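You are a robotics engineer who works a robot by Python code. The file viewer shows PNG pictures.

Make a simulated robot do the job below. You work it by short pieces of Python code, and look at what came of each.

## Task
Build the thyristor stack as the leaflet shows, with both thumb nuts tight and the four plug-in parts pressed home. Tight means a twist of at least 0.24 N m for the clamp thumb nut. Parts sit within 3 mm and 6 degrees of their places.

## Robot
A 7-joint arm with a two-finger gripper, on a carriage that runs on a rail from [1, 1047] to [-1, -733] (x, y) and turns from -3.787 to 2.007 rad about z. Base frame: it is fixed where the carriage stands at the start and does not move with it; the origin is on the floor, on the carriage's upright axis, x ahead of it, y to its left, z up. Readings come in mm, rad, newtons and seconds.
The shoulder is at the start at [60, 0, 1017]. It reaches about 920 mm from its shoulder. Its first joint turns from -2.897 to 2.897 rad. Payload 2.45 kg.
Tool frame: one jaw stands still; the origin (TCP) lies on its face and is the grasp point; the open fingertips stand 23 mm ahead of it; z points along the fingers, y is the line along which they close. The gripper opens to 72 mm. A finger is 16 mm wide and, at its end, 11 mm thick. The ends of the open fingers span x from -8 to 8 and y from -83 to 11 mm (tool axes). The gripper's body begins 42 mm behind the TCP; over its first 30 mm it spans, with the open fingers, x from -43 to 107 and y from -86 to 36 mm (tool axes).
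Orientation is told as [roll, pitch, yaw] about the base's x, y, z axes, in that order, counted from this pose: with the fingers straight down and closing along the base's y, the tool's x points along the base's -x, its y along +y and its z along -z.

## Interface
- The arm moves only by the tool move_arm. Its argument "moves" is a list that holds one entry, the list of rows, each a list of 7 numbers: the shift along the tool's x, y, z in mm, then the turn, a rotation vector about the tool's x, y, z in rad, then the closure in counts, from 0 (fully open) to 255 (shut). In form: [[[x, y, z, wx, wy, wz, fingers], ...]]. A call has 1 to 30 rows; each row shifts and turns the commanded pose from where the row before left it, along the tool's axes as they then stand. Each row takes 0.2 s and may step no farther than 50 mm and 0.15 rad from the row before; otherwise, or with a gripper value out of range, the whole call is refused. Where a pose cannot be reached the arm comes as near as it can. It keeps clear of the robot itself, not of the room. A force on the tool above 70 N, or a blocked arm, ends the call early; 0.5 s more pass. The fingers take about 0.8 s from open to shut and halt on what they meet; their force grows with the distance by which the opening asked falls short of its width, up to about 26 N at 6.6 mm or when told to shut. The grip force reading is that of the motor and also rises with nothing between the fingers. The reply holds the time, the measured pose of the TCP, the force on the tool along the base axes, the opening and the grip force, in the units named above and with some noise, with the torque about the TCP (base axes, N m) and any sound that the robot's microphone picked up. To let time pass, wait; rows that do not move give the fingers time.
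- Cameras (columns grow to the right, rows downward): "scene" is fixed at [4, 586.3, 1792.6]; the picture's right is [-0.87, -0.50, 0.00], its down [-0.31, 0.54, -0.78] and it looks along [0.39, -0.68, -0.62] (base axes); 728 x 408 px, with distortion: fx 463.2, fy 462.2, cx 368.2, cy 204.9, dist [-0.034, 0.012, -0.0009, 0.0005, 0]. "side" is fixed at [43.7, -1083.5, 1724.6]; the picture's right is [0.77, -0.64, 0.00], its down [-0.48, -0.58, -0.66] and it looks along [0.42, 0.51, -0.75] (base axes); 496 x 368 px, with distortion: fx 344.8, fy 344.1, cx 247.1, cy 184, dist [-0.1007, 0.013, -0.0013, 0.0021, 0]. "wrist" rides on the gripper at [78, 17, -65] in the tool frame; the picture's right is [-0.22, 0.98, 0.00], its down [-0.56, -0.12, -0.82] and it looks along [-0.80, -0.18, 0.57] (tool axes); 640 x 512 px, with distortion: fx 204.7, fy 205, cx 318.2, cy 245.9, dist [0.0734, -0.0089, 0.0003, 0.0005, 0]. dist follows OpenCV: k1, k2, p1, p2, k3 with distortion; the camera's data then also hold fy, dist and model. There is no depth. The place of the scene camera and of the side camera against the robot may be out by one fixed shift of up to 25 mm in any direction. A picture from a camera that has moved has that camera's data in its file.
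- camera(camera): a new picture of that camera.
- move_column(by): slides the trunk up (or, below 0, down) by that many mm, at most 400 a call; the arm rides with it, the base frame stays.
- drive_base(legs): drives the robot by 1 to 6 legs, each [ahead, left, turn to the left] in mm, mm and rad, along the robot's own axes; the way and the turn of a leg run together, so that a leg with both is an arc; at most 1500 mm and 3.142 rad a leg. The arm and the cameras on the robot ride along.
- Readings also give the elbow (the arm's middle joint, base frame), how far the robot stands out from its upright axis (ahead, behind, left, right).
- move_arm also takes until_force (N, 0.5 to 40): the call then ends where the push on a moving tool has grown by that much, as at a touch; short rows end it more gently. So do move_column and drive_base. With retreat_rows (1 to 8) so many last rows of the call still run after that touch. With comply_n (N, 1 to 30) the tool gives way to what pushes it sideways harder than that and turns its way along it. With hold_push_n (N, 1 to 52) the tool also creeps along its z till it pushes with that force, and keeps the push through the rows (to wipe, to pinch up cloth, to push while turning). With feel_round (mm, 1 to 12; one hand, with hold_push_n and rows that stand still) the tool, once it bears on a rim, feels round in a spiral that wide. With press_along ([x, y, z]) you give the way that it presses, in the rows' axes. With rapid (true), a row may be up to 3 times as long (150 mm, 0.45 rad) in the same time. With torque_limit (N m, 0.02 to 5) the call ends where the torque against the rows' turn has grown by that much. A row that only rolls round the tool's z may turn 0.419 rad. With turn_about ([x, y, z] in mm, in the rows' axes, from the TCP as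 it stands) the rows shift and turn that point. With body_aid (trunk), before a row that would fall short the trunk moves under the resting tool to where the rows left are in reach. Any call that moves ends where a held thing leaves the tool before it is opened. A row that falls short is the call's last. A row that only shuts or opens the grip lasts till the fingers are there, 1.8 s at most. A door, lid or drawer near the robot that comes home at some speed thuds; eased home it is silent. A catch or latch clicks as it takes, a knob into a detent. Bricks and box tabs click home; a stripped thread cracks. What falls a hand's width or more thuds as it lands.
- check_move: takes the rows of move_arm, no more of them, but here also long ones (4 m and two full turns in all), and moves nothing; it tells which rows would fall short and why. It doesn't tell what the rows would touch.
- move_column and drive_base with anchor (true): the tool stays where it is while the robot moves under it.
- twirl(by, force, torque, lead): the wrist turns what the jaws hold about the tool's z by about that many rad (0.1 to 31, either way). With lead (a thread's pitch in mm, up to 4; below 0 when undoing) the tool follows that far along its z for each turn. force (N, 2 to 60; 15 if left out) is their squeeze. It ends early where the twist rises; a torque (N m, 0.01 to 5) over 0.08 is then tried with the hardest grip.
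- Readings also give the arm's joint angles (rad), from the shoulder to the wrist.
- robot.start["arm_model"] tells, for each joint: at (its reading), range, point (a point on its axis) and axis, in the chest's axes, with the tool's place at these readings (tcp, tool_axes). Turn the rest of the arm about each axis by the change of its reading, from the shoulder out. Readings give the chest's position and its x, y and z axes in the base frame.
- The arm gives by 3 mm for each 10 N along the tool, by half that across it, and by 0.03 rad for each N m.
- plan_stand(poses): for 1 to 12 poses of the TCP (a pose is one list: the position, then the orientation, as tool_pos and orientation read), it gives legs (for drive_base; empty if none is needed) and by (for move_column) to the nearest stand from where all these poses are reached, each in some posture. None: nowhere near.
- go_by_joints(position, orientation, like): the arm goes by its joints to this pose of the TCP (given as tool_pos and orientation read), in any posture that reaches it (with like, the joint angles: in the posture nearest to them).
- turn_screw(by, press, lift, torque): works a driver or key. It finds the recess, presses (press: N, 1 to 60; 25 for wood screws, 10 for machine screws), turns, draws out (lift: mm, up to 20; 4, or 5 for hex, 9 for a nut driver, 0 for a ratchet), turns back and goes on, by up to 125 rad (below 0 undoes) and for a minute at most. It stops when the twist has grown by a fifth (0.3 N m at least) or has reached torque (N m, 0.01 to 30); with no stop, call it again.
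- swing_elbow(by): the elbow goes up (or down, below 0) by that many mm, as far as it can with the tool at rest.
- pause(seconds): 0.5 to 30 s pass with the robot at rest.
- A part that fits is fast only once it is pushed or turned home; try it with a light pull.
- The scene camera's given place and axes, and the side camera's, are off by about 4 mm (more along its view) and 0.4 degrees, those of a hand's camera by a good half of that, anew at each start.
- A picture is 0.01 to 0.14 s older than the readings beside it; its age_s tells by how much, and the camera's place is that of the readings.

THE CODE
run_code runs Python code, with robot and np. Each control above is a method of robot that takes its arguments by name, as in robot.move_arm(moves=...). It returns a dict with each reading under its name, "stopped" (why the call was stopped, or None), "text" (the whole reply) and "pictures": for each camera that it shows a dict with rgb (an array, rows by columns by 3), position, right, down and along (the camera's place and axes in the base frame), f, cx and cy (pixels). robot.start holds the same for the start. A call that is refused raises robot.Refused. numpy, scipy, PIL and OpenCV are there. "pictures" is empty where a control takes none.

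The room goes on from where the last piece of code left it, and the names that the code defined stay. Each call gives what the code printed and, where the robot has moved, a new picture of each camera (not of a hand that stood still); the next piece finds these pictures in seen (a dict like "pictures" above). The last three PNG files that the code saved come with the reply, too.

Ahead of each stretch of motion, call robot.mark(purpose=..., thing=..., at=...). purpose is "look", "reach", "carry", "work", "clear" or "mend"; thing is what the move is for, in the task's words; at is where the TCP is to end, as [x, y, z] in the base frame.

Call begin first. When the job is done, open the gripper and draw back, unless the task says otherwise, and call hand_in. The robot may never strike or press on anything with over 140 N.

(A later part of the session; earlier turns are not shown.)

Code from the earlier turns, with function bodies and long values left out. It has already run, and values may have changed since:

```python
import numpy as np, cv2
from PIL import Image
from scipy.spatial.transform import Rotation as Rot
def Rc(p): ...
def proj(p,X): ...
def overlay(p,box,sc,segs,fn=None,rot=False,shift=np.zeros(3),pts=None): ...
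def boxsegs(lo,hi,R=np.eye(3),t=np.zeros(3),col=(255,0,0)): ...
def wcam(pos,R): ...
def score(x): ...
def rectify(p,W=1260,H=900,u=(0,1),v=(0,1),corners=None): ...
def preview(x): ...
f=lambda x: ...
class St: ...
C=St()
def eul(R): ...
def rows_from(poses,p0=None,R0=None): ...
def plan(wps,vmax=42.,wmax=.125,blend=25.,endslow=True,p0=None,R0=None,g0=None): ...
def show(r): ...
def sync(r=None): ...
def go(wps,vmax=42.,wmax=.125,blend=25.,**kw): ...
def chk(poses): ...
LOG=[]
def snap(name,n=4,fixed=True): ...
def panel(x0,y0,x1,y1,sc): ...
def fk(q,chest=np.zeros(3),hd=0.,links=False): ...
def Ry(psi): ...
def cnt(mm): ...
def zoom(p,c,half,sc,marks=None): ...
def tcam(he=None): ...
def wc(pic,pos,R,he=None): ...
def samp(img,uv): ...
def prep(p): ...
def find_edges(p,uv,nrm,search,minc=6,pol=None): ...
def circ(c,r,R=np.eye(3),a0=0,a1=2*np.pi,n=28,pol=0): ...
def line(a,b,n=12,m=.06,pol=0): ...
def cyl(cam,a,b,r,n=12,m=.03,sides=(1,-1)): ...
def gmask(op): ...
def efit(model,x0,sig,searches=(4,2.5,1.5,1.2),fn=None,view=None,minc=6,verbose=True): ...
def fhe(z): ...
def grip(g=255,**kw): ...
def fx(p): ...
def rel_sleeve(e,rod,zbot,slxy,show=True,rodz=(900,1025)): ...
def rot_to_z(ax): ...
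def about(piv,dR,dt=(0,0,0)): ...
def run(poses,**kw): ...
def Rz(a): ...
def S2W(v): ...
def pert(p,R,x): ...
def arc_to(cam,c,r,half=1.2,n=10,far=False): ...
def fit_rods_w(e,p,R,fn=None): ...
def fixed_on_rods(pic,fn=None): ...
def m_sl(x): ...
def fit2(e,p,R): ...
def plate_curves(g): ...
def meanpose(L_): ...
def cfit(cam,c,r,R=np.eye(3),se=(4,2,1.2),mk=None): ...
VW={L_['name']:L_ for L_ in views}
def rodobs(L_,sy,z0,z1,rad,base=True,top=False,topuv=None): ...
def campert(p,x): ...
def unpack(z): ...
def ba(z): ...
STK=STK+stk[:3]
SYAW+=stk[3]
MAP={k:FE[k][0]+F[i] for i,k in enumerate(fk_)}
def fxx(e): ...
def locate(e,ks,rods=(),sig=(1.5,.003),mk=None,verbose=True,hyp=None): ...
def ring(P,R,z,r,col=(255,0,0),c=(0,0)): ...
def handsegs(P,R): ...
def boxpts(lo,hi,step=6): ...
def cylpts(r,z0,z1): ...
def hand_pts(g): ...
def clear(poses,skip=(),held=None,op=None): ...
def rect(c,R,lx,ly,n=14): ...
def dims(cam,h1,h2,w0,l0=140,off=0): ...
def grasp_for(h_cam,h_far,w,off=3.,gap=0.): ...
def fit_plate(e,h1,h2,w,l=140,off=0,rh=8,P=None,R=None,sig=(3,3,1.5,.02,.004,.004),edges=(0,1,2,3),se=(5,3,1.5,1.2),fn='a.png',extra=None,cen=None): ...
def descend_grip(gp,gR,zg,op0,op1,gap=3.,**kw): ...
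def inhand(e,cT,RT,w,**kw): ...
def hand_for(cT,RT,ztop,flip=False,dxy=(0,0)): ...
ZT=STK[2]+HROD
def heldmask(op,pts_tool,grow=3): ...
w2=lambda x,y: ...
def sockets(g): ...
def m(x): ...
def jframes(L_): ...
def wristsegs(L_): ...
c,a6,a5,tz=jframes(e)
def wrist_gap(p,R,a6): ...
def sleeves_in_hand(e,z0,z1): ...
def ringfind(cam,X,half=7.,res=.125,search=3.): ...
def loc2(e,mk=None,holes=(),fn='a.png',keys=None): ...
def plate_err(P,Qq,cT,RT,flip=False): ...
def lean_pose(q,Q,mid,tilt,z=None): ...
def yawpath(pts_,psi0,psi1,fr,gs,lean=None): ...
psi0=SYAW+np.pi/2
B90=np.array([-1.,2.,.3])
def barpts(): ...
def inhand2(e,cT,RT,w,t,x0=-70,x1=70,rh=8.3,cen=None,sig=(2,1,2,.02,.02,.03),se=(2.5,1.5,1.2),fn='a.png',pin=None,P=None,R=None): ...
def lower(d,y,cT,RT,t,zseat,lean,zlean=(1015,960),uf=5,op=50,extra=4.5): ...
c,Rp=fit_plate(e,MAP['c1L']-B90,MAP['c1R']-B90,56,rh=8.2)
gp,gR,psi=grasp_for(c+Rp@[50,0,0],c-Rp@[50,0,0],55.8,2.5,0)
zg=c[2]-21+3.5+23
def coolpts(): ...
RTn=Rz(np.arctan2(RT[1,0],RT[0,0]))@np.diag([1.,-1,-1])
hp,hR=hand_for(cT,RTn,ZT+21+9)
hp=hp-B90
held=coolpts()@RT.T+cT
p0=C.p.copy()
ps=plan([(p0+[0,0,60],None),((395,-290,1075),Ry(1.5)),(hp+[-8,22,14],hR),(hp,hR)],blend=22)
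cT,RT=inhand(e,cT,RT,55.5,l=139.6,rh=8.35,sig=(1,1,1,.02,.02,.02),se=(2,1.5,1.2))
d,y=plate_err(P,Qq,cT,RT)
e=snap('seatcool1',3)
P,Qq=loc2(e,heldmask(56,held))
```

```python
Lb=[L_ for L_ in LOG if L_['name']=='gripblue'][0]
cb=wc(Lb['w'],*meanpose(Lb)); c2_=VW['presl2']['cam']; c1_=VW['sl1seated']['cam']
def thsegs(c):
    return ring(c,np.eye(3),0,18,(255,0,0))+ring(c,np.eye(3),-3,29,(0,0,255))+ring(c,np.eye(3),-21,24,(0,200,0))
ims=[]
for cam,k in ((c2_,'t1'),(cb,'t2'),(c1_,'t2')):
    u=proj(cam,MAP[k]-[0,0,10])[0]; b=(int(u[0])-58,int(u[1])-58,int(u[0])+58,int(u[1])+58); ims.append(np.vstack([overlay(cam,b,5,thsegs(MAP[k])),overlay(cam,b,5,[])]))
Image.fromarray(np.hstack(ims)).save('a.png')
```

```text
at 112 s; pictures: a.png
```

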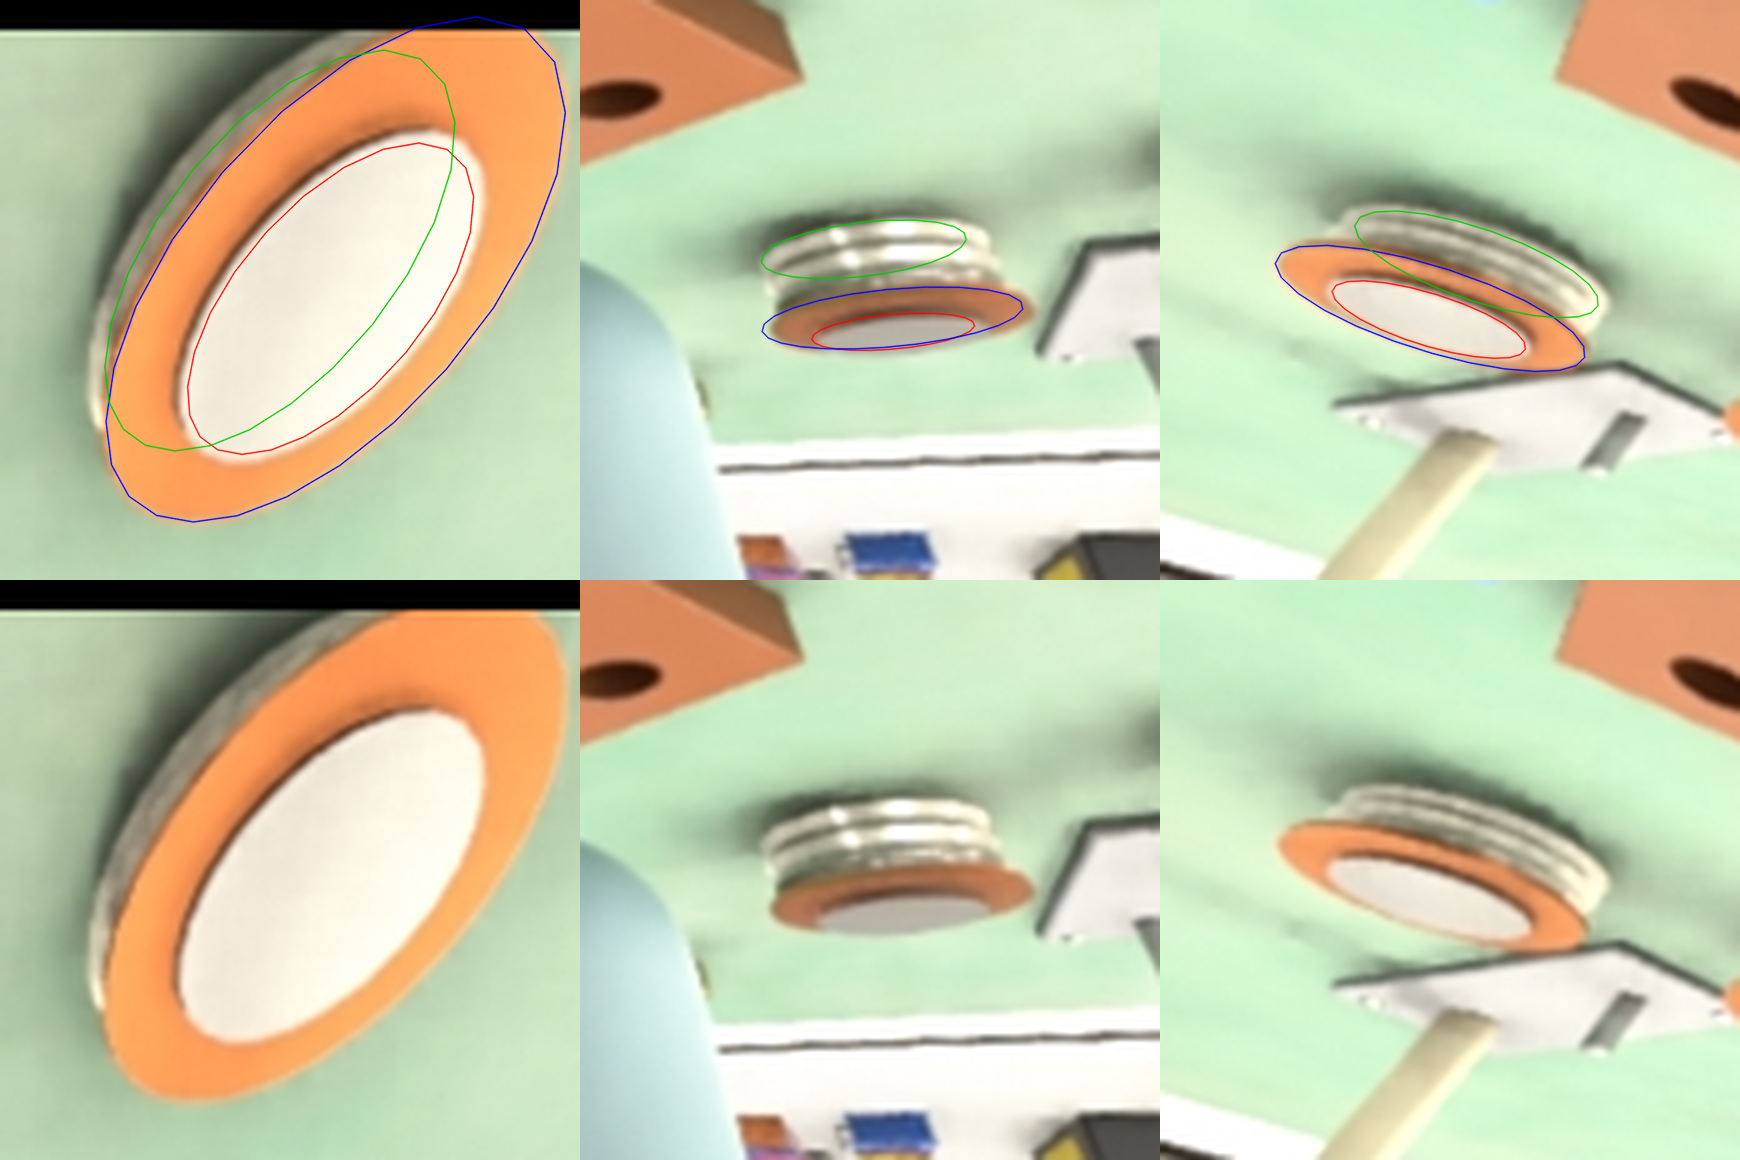

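```python
p0=C.p+[.7,-.3,0]
robot.mark(purpose='clear',thing='first cooler block',at=[376,-448,965])
run([(p0,C.R,255),(p0+[0,0,-.2],C.R,cnt(62)),(p0+[-1.8,0,1.],C.R,cnt(64))])
R90=Ry(psi0); gp=MAP['t2']+R90@[0,29+4,0]-B90
robot.mark(purpose='reach',thing='first thyristor',at=[float(gp[0]),float(gp[1]),872])
ps=plan([(p0+[-6,0,36],C.R,cnt(64)),((376,-448,968),R90,cnt(66)),((384,-560,972),R90,cnt(70)),((gp[0]-10,gp[1]+15,950),R90,0),((gp[0],gp[1],915),R90,0)],blend=18)
clear(ps); chk(ps)
run(ps); e=snap('prethy1',4)
def fit_thy(e,c0,P=None,R=None,sig=(3,3,2,.004,.004),fn='a.png',se=(5,3,1.5,1.2)):
    P=C.p if P is None else P; R=C.R if R is None else R
    prep(e['w']); cam=wc(e['w'],P,R); mk=gmask(e['r']['opening'])
    def m(x):
        c=c0+x[:3]; Rp=Rot.from_rotvec([x[3],x[4],0]).as_matrix(); v=Rp.T@(cam['position']-c); a=np.arctan2(v[1],v[0])
        return [(cam,[circ(c,x[5],Rp,n=40),circ(c+Rp@[0,0,-x[7]],x[6],Rp,a+1.2,a+2*np.pi-1.2,36)],mk)]
    x=efit(m,[0,0,0,0,0,19.1,29,2.5],list(sig)+[.15,.1,.7],searches=se,fn=fn); c=c0+x[:3]; Rp=Rot.from_rotvec([x[3],x[4],0]).as_matrix()
    print('top centre',c,'in tool',R.T@(c-P),'axis',Rp[:,2]); return c,Rp
c,Rp=fit_thy(e,MAP['t2']-B90)
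```

```text
t 113.7 pos [457.0, -444.3, 904.6] ori [-0.014, 0.0, 1.556] F [0.0, -0.5, 0.1]  T [0.02, 0.01, -0.01] open 66.4 gf 0.1 stop: None
   err [-0.645  1.491  0.8  ] [-0.     -0.002   0.0024] q [-0.41, 0.593, 0.187, 1.97, -0.38, 0.675, -0.984]
clear: [(('link6', 'rod'), 6.6), (('box', 'rod'), 10.8), (('flange', 'rod'), 13.5), (('body', 'rod'), 13.8), (('moving', 'rod'), 17.2)]
17 every row is in reach
t 117.5 pos [541.8, -906.8, 912.9] ori [0.001, 0.001, 1.554] F [-0.3, -1.2, 0.3]  T [0.04, 0.01, -0.01] open 69.9 gf 0.0 stop: None
   err [-0.534 -1.905 -2.1  ] [-0.001   0.001   0.0005] q [0.499, 0.677, 0.113, 1.735, -0.33, 0.857, -2.103]
cam in tool [ 78.05   16.358 -65.706] [ 0.0012  0.0015 -0.0008]
fit [-1.433  2.542  3.332  0.003 -0.    19.172 29.005  2.715] 
 sd [0.202 0.305 0.426 0.003 0.003 0.08  0.092 0.157] n 73 med 0.08
top centre [ 573.896 -902.926  867.873] in tool [ -2.516 -31.524  47.127] axis [-0.    -0.003  1.   ]
at 118 s; pictures: scene, wrist, side, a.png
```

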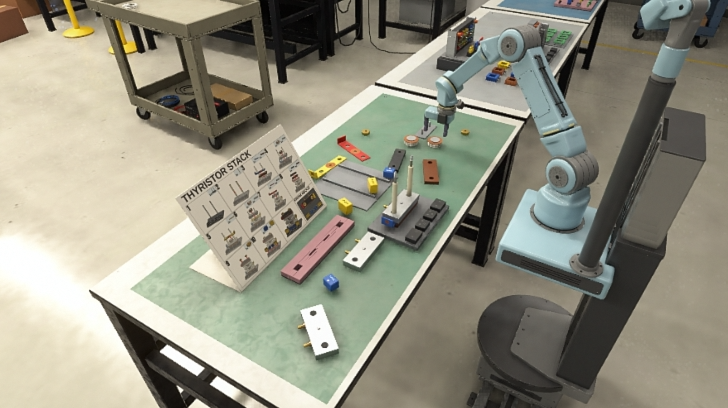

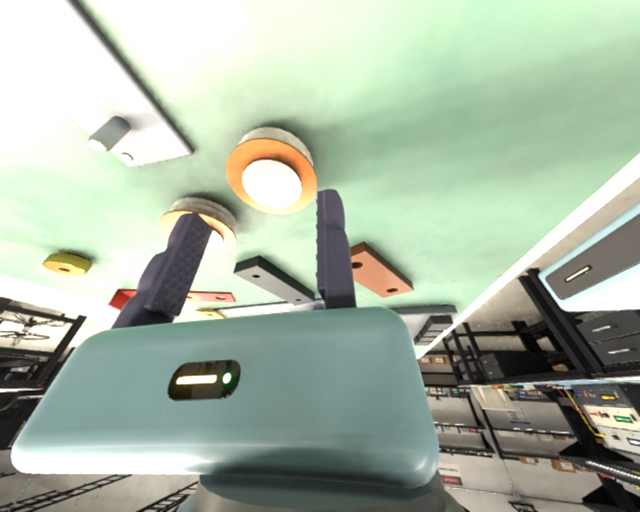

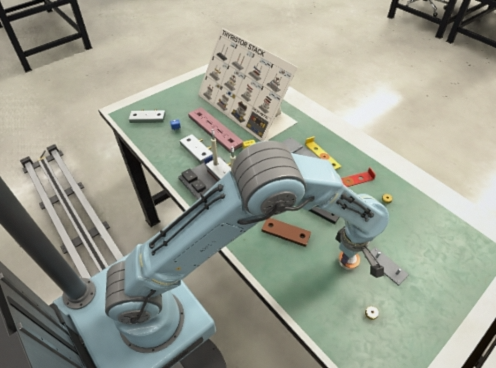

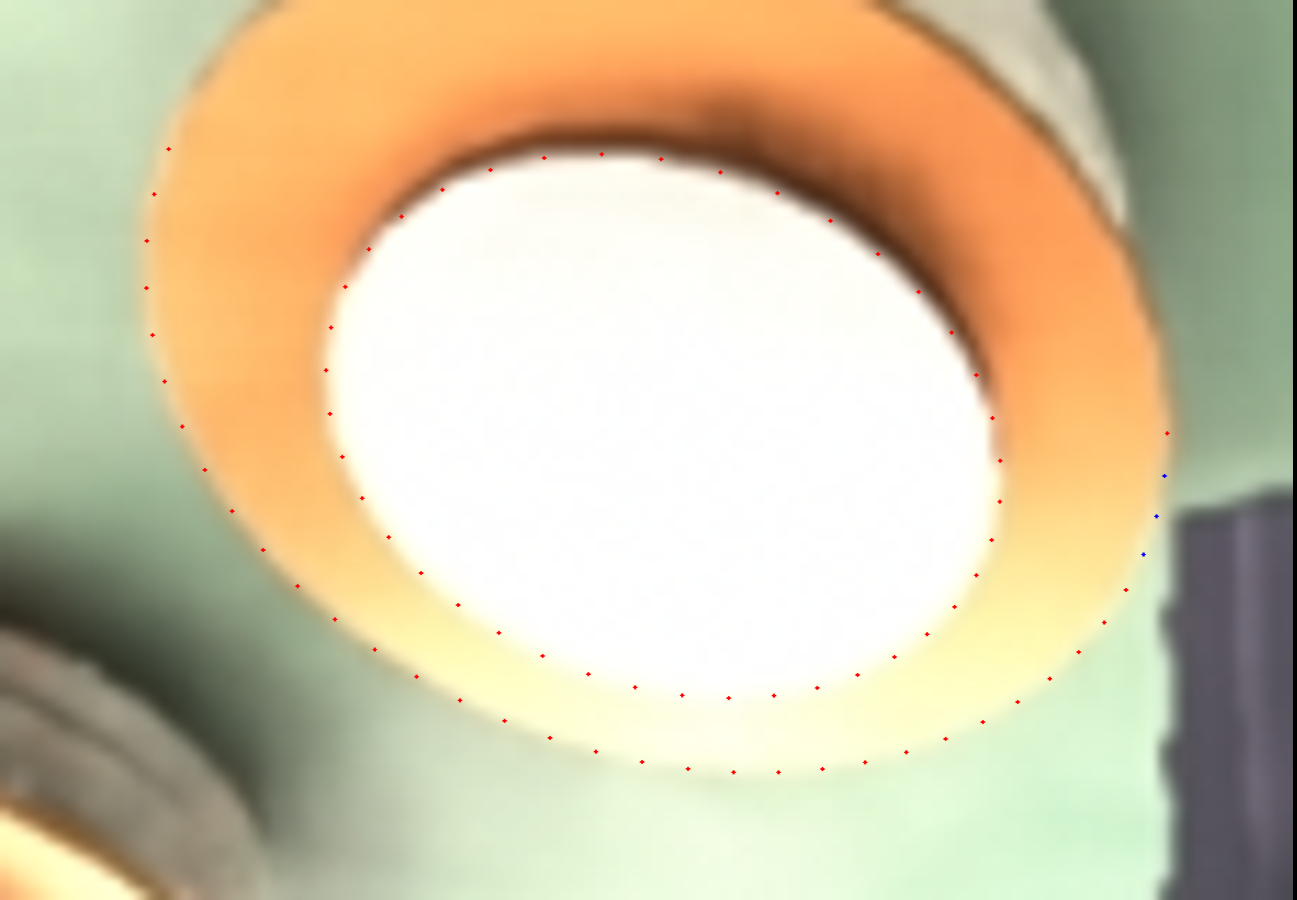

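```python
gp=c+R90@[0,29,0]; zg=c[2]-16+23
r=descend_grip(gp,R90,zg,70,64,gap=3.5)
r=grip(255); e=snap('gripthy1',4,fixed=False)
c,Rp=fit_thy(e,c,sig=(2,1,2,.02,.02),se=(3,1.5,1.2)); cT=C.R.T@(c-C.p); aT=C.R.T@Rp[:,2]
```

```text
t 118.6 pos [545.3, -902.6, 872.9] ori [0.003, 0.001, 1.556] F [-1.0, 0.4, 1.2]  T [-0.03, 0.0, 0.0] open 64.0 gf 0.0 stop: None
   err [ 0.5   -0.179 -1.973] [-0.001   0.003   0.0025] q [0.487, 0.749, 0.108, 1.747, -0.319, 0.759, -2.056]
t 119.5 pos [544.0, -902.9, 872.9] ori [0.002, -0.001, 1.554] F [-0.3, 0.3, 0.1] [0.26, -0.3, -0.31] T [0.03, 0.04, -0.01] open 57.2 gf 25.8 stop: None
   err [-0.8   -0.479 -1.973] [0.001  0.002  0.0005] q [0.487, 0.749, 0.108, 1.745, -0.321, 0.764, -2.056]
cam in tool [ 76.409  15.85  -66.045] [-0.0014  0.0046 -0.0049]
fit [-0.393 -0.963 -0.245 -0.001 -0.003 19.08  29.032  2.135] 
 sd [0.233 0.337 0.445 0.008 0.004 0.101 0.092 0.456] n 38 med 0.11
top centre [ 573.503 -903.888  867.628] in tool [  0.97  -28.724   7.245] axis [-0.003  0.001  1.   ]
at 120 s; pictures: scene, wrist, side, a.png
```

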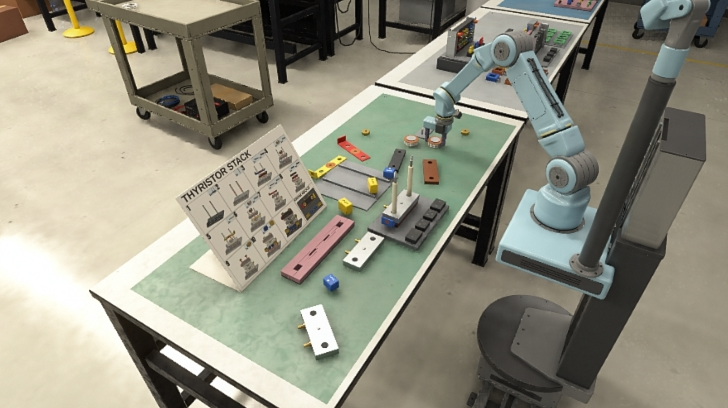

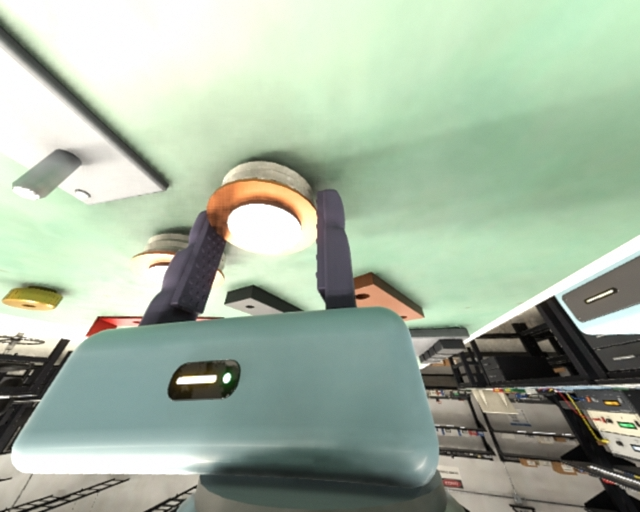

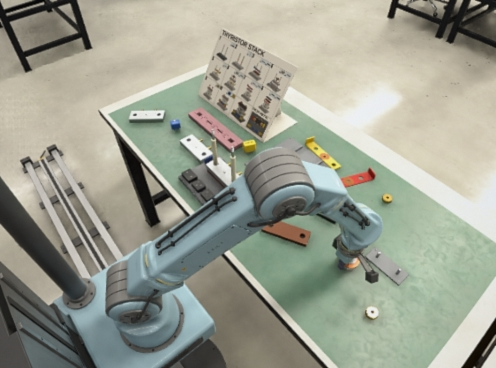

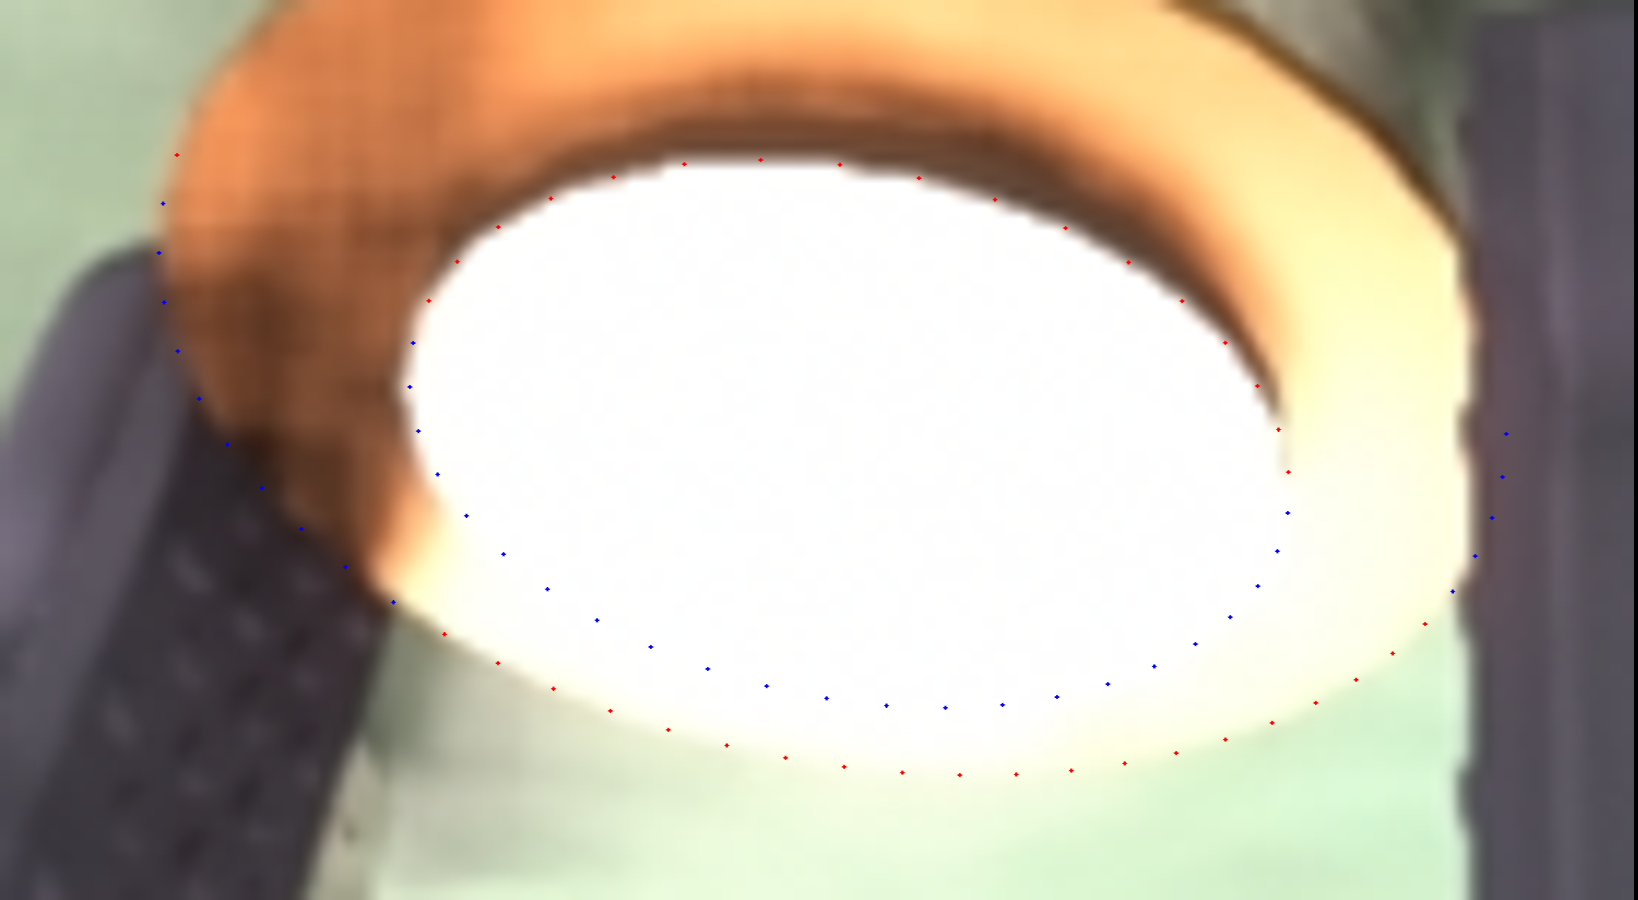

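```python
held=np.vstack([cylpts(29,2,4),cylpts(27,4,26)])+cT
hp=np.r_[STK[:2]+[-.4,.2],898.3+26+11]-R90@cT-B90; print(hp)
robot.mark(purpose='carry',thing='first thyristor',at=[float(hp[0]),float(hp[1]),931.5])
p0=C.p.copy()
ps=plan([(p0+[0,0,60],None),((384,-580,960),R90),((372,-470,956),R90),((380,hp[1],955),R90),((hp[0]-12,hp[1],950),R90),(hp,R90)],blend=16)
clear(ps,held=held,op=58); chk(ps)
```

```text
[ 458.141 -442.773  942.245]
clear: [(('box', 'rod'), 7.4), (('held', 'table'), 8.6), (('link6', 'rod'), 9.7), (('held', 'rod'), 12.2), (('body', 'rod'), 15.9)]
17 every row is in reach
at 120 s; pictures: scene, wrist, side
```

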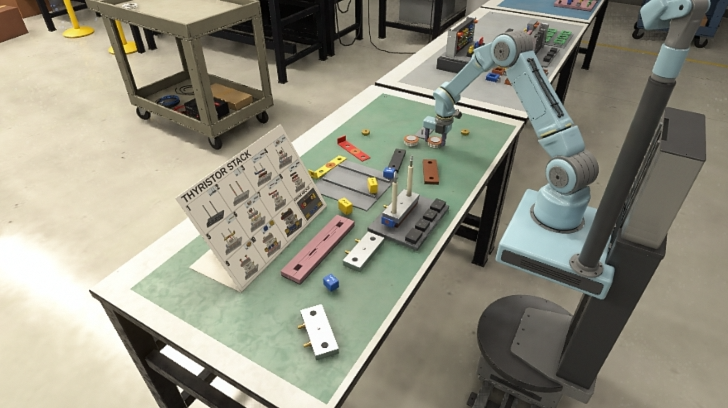

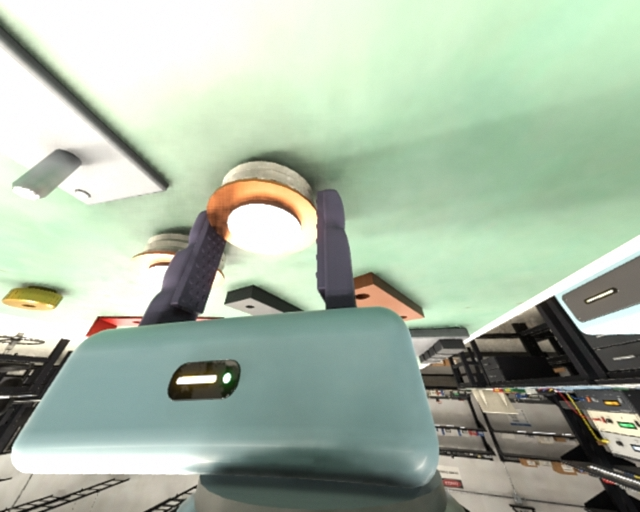

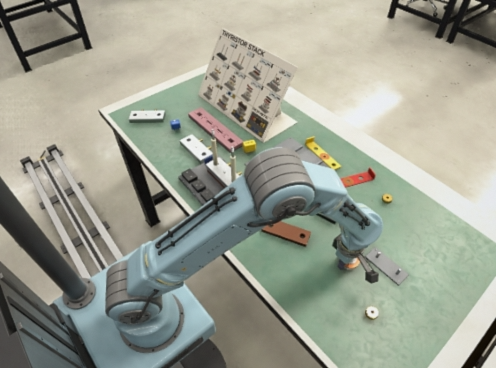

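```python
ps=plan([(p0+[0,0,60],None),((384,-580,960),R90),((374,-480,956),R90),((392,hp[1],952),R90)],blend=16)
clear(ps,held=held,op=58); run(ps); e=snap('mouththy1',4)
P,Qq=loc2(e,heldmask(58,held))
overlay(e['cam'],(60,0,460,300),4,ring(S2W((0,0,38.1)),np.eye(3),0,3)+boxsegs((-27.75,-69.75,18),(27.75,69.75,38.1),Rz(SYAW),STK),'a.png')
```

```text
clear: [(('held', 'table'), 8.6), (('body', 'rod'), 16.5), (('fixed', 'table'), 18.9), (('moving', 'table'), 18.9), (('moving', 'rod'), 29.4)]
t 123.0 pos [393.2, -443.2, 951.6] ori [0.001, -0.001, 1.555] F [0.1, 0.0, -3.0]  T [0.03, 0.08, -0.01] open 57.2 gf 26.0 stop: None
   err [ 1.2   -0.427 -0.4  ] [0.001  0.001  0.0015] q [-0.466, 0.419, 0.213, 2.11, -0.333, 0.726, -0.956]
cam in tool [ 77.243  18.946 -65.258] [-0.0001  0.0019 -0.003 ]
n 3 res px [0.02 0.03 0.01] sd [0.197 0.239 0.55 ]
located [ 390.98  -441.538  951.671] minus cmd [-1.02   1.235 -0.329] [0.    0.001 0.003]
at 123 s; pictures: scene, wrist, side, a.png
```

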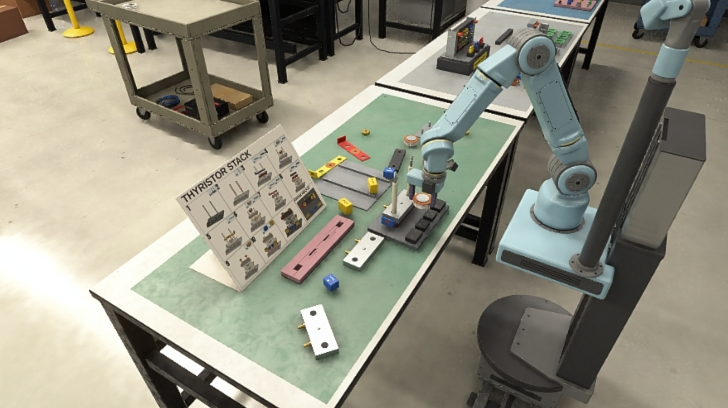

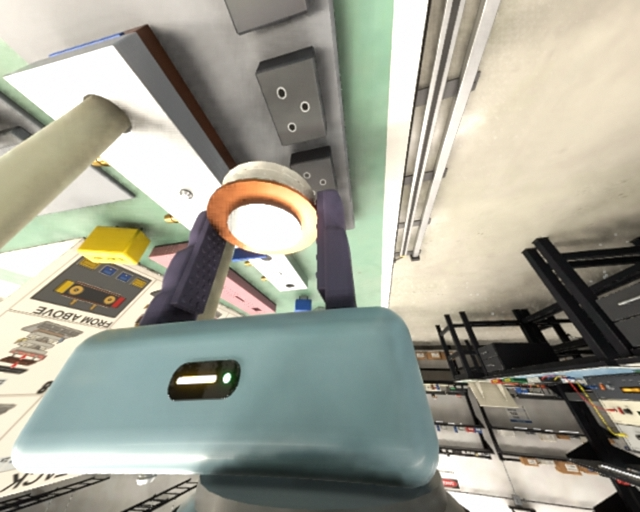

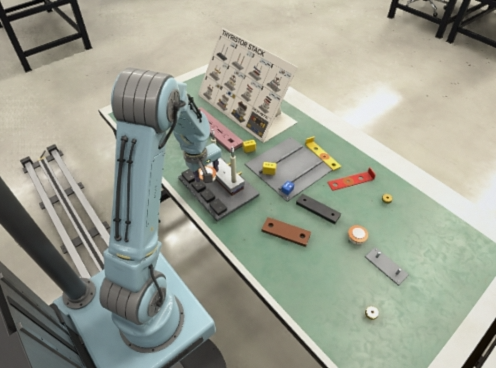

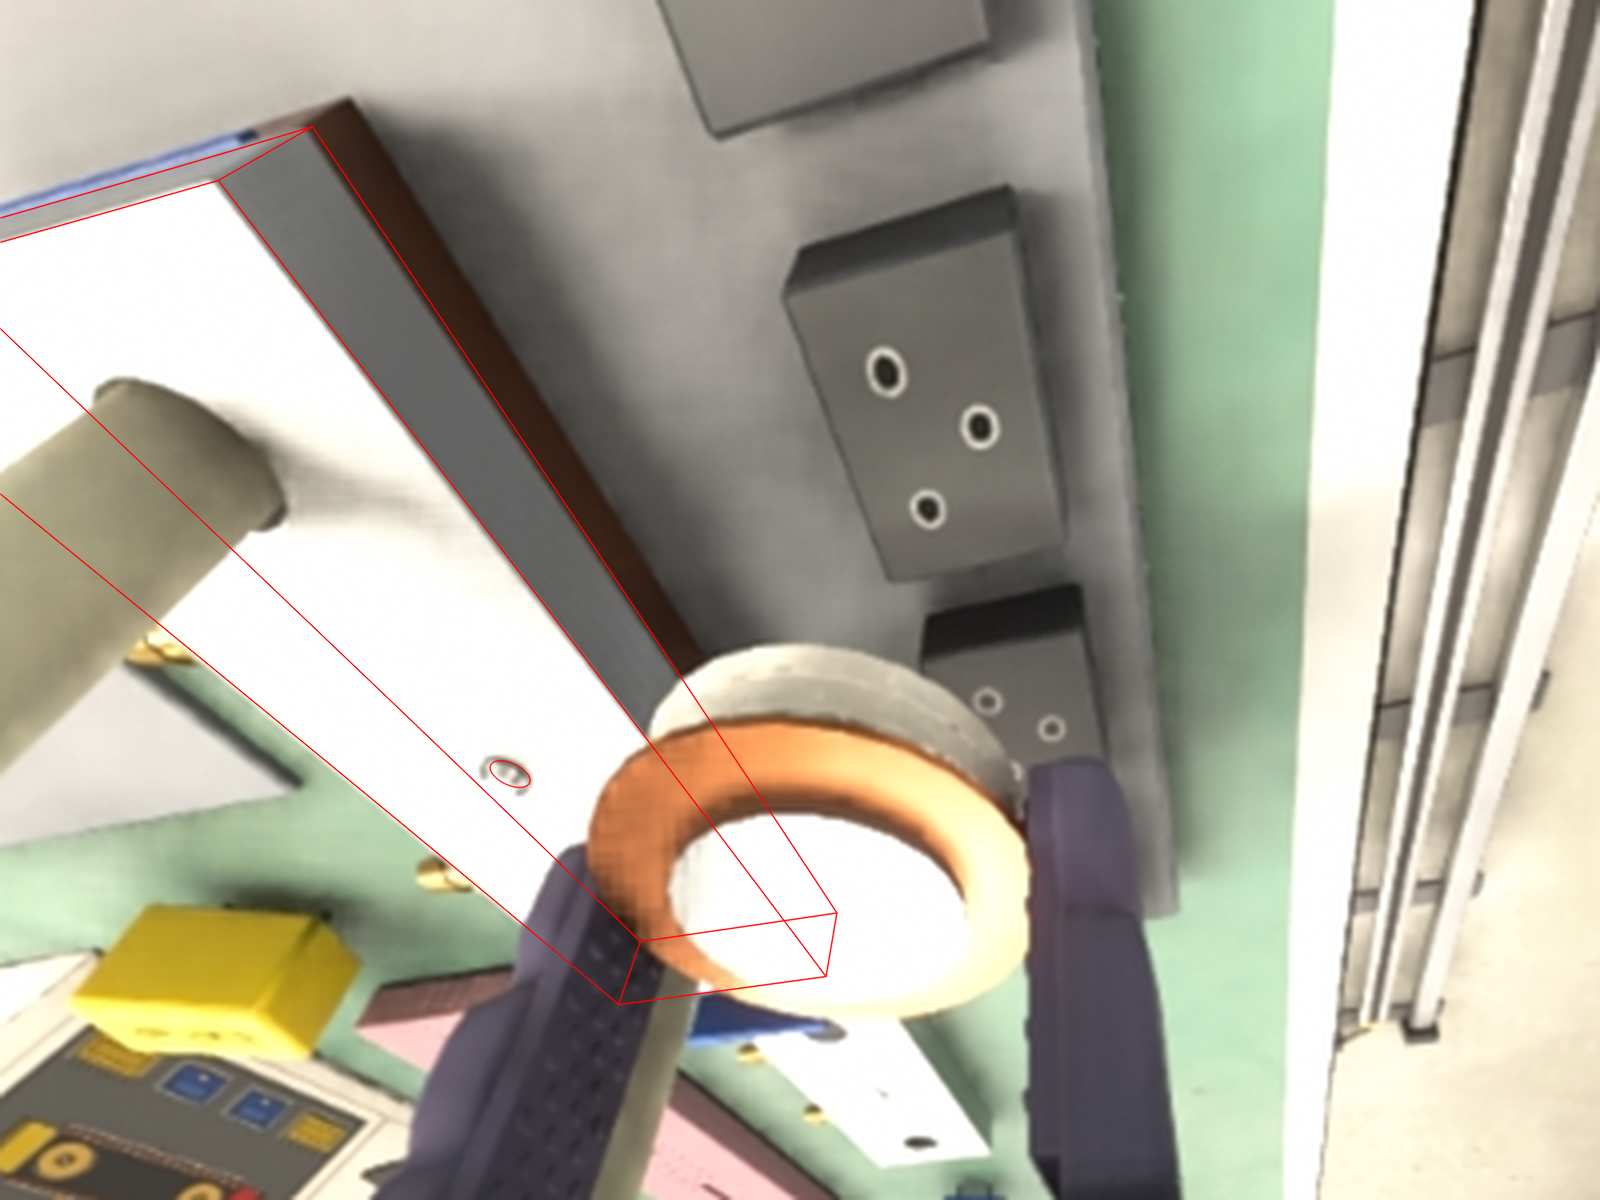

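```python
hp[1]+=.5; hp[0]+=.2
ps=plan([((hp[0]-10,hp[1],948),R90),(hp+[0,0,-2],R90)],vmax=24,blend=8); run(ps); e=snap('overthy1',4)
P,Qq=loc2(e,heldmask(58,held))
def fit_cooler_on_stack(e,z,mk,fn='b.png',xend=True):
    cam=e['cam']; prep(cam)
    def m(x):
        R_=Rz(SYAW+x[2]); c=S2W((x[0],x[1],z+x[3])); W_=lambda a,b:c+R_@[a,b,0]; w2_=27.85; l2=69.9
        return [(cam,[line(W_(-w2_,-l2),W_(-w2_,-5),20),line(W_(-w2_,-l2),W_(w2_,-l2),20),line(W_(w2_,-l2),W_(w2_,-58),5),line(W_(w2_,-22),W_(w2_,0),6),arc_to(cam,W_(0,-50),8.3,.9,10)],mk)]
    x=efit(m,[0,0,0,0],[1,1,.01,.25],searches=(2.5,1.5,1.2),fn=fn); return S2W((x[0],x[1],z+x[3]))
pin=fit_cooler_on_stack(e,38.1,heldmask(58,held))
c,Rp=fit_thy(e,P+Qq@cT,P=P,R=Qq,sig=(1,.3,1,.03,.01),se=(2,1.5,1.2)); bot=c-26*Rp[:,2]; print('bottom - pin',bot-pin)
```

```text
t 124.5 pos [458.0, -443.4, 940.5] ori [0.001, -0.001, 1.555] F [-0.2, 0.5, -2.2]  T [0.01, 0.11, 0.02] open 57.2 gf 25.2 stop: None
   err [-0.341 -1.127  0.255] [0.001  0.001  0.0015] q [-0.401, 0.536, 0.201, 1.932, -0.368, 0.801, -1.058]
cam in tool [ 77.325  17.845 -65.26 ] [-0.0004  0.0038 -0.0019]
n 8 res px [0.08 0.19 0.01 0.01 0.01 0.01 0.01 0.02] sd [0.144 0.092 0.231]
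located [ 457.494 -441.531  940.215] minus cmd [-0.846  0.742 -0.03 ] [-0.     0.001  0.004]
fit [ 0.785  0.259  0.006 -0.288] 
 sd [0.056 0.018 0.001 0.121] n 55 med 0.12
fit [ 0.213  0.078  0.372  0.024 -0.02  19.105 28.978  3.553] 
 sd [0.145 0.211 0.201 0.005 0.003 0.075 0.082 0.17 ] n 52 med 0.14
top centre [ 486.408 -442.801  933.31 ] in tool [  0.889 -28.936   6.873] axis [-0.02  -0.024  1.   ]
bottom - pin [-0.1    0.011  9.354]
at 124 s; pictures: scene, wrist, side, b.png, a.png
```

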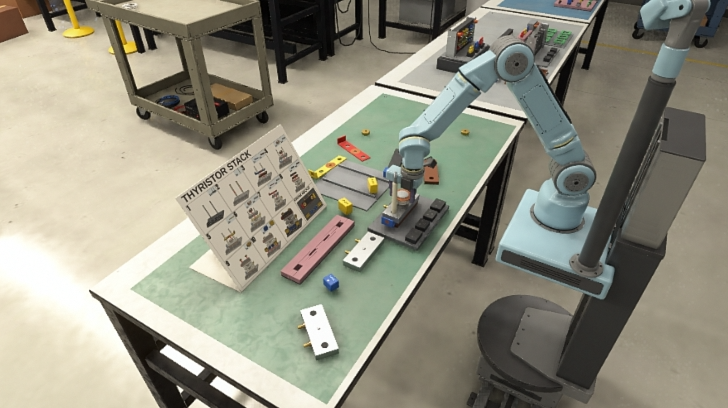

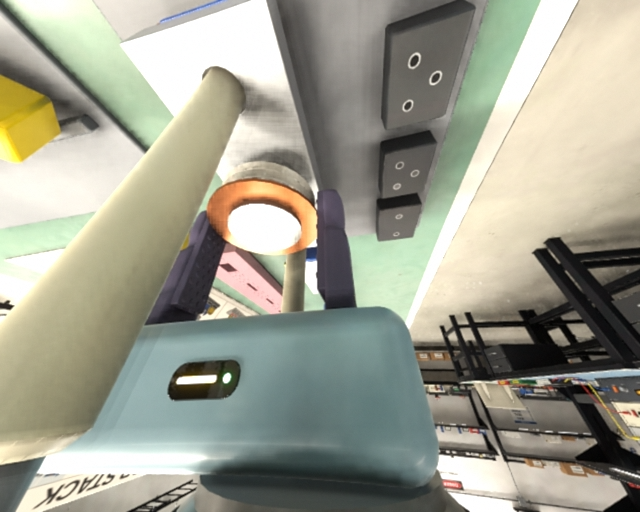

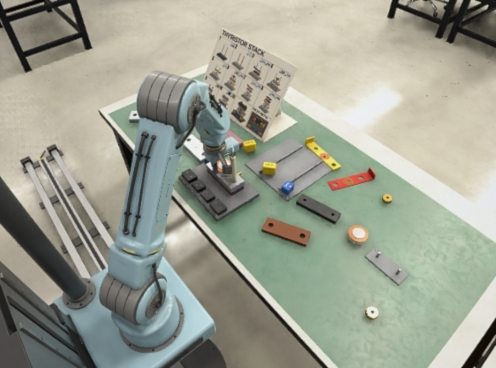

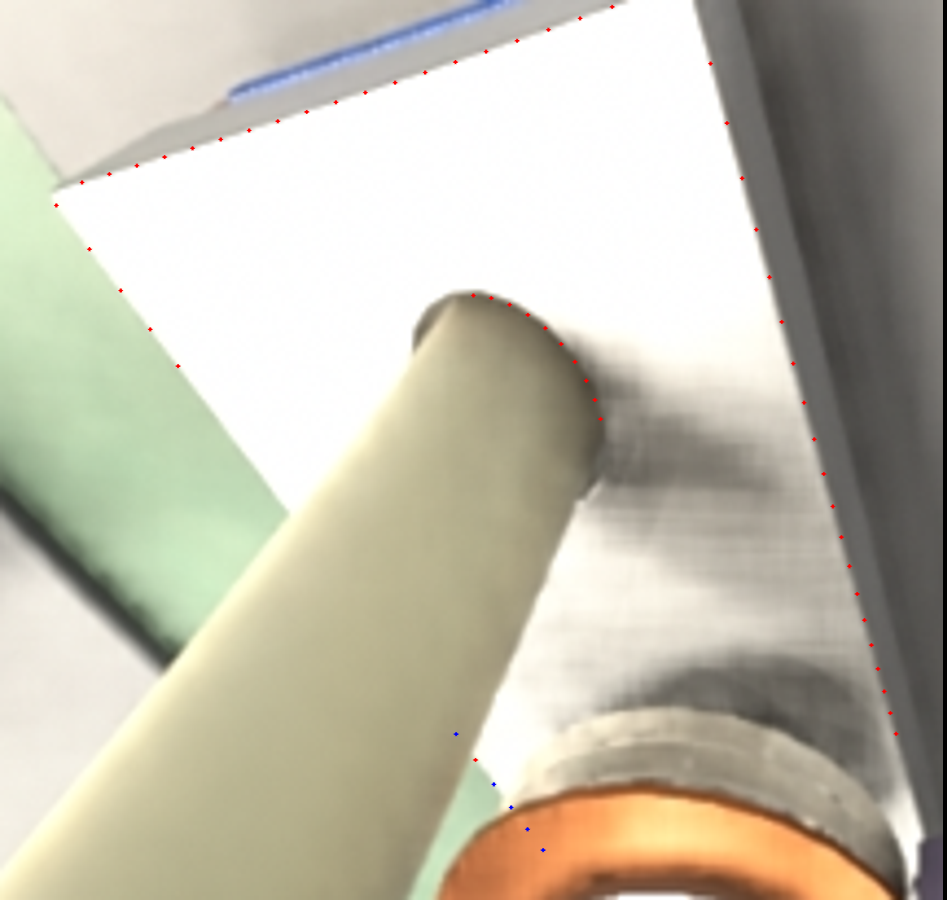

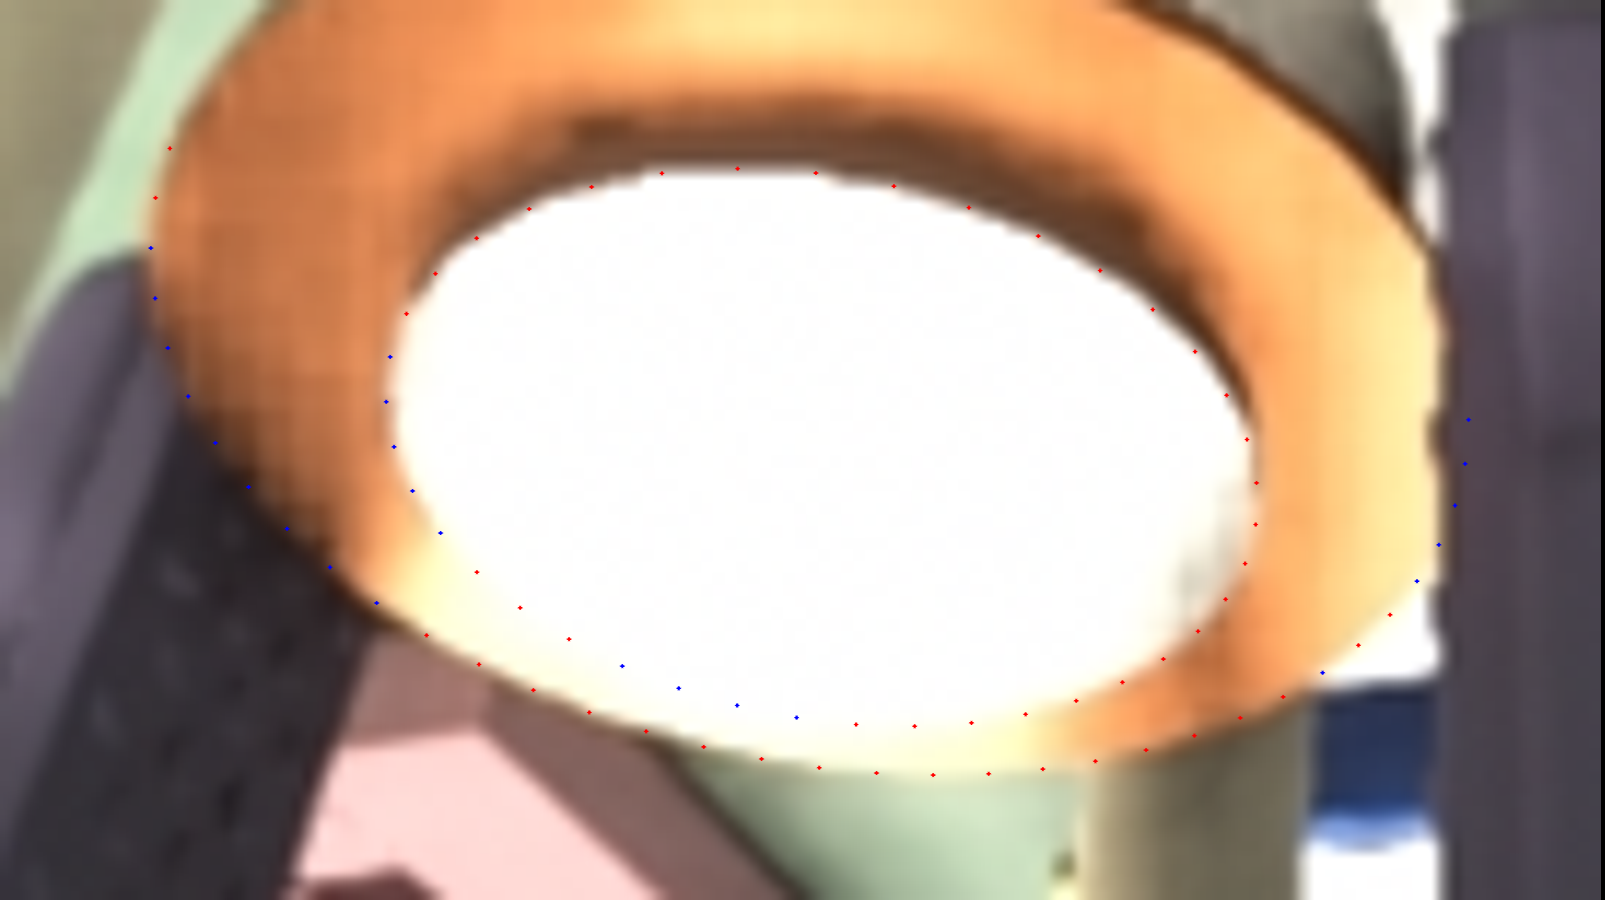

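```python
p0=C.p+[.55,.4,0]
r=run([(np.r_[p0[:2],z],C.R,255) for z in (938.5,936,934,932.5,931,929.5,928,926.5)],until_force=6)
e=snap('seatthy1',3); P,Qq=loc2(e,heldmask(58,held))
c,Rp=fit_thy(e,P+Qq@cT,P=P,R=Qq,sig=(1,.3,1,.02,.005),se=(2,1.5,1.2)); print('top - pin',c-pin, (P+Qq@cT)-pin)
```

```text
t 126.6 pos [459.3, -442.7, 932.0] ori [0.001, -0.001, 1.555] F [-0.5, 0.4, -2.7]  T [0.0, 0.05, 0.0] open 57.2 gf 25.2 stop: stopped in row 8: the force on the tool changed by as much as was asked; the commanded pose now lies on the row's line, as far along as the tool got
   >> ['']
   cmd now [ 458.891 -441.873  932.   ]
cam in tool [ 77.512  16.941 -64.461] [-0.0002  0.0017 -0.0024]
n 7 res px [0.17 0.01 0.02 0.14 0.06 0.1  0.23] sd [0.132 0.084 0.238]
located [ 458.147 -441.042  930.646] minus cmd [-0.744  0.831 -1.354] [0.    0.001 0.005]
fit [ 0.22   0.075  0.337  0.017 -0.015 19.151 28.965  3.352] 
 sd [0.145 0.21  0.199 0.004 0.003 0.077 0.081 0.155] n 55 med 0.16
top centre [ 487.068 -442.299  923.705] in tool [  0.891 -28.943   6.907] axis [-0.015 -0.017  1.   ]
top - pin [ 0.036 -0.104 25.736] [-0.185 -0.179 25.399]
at 127 s; pictures: scene, wrist, side, a.png
```

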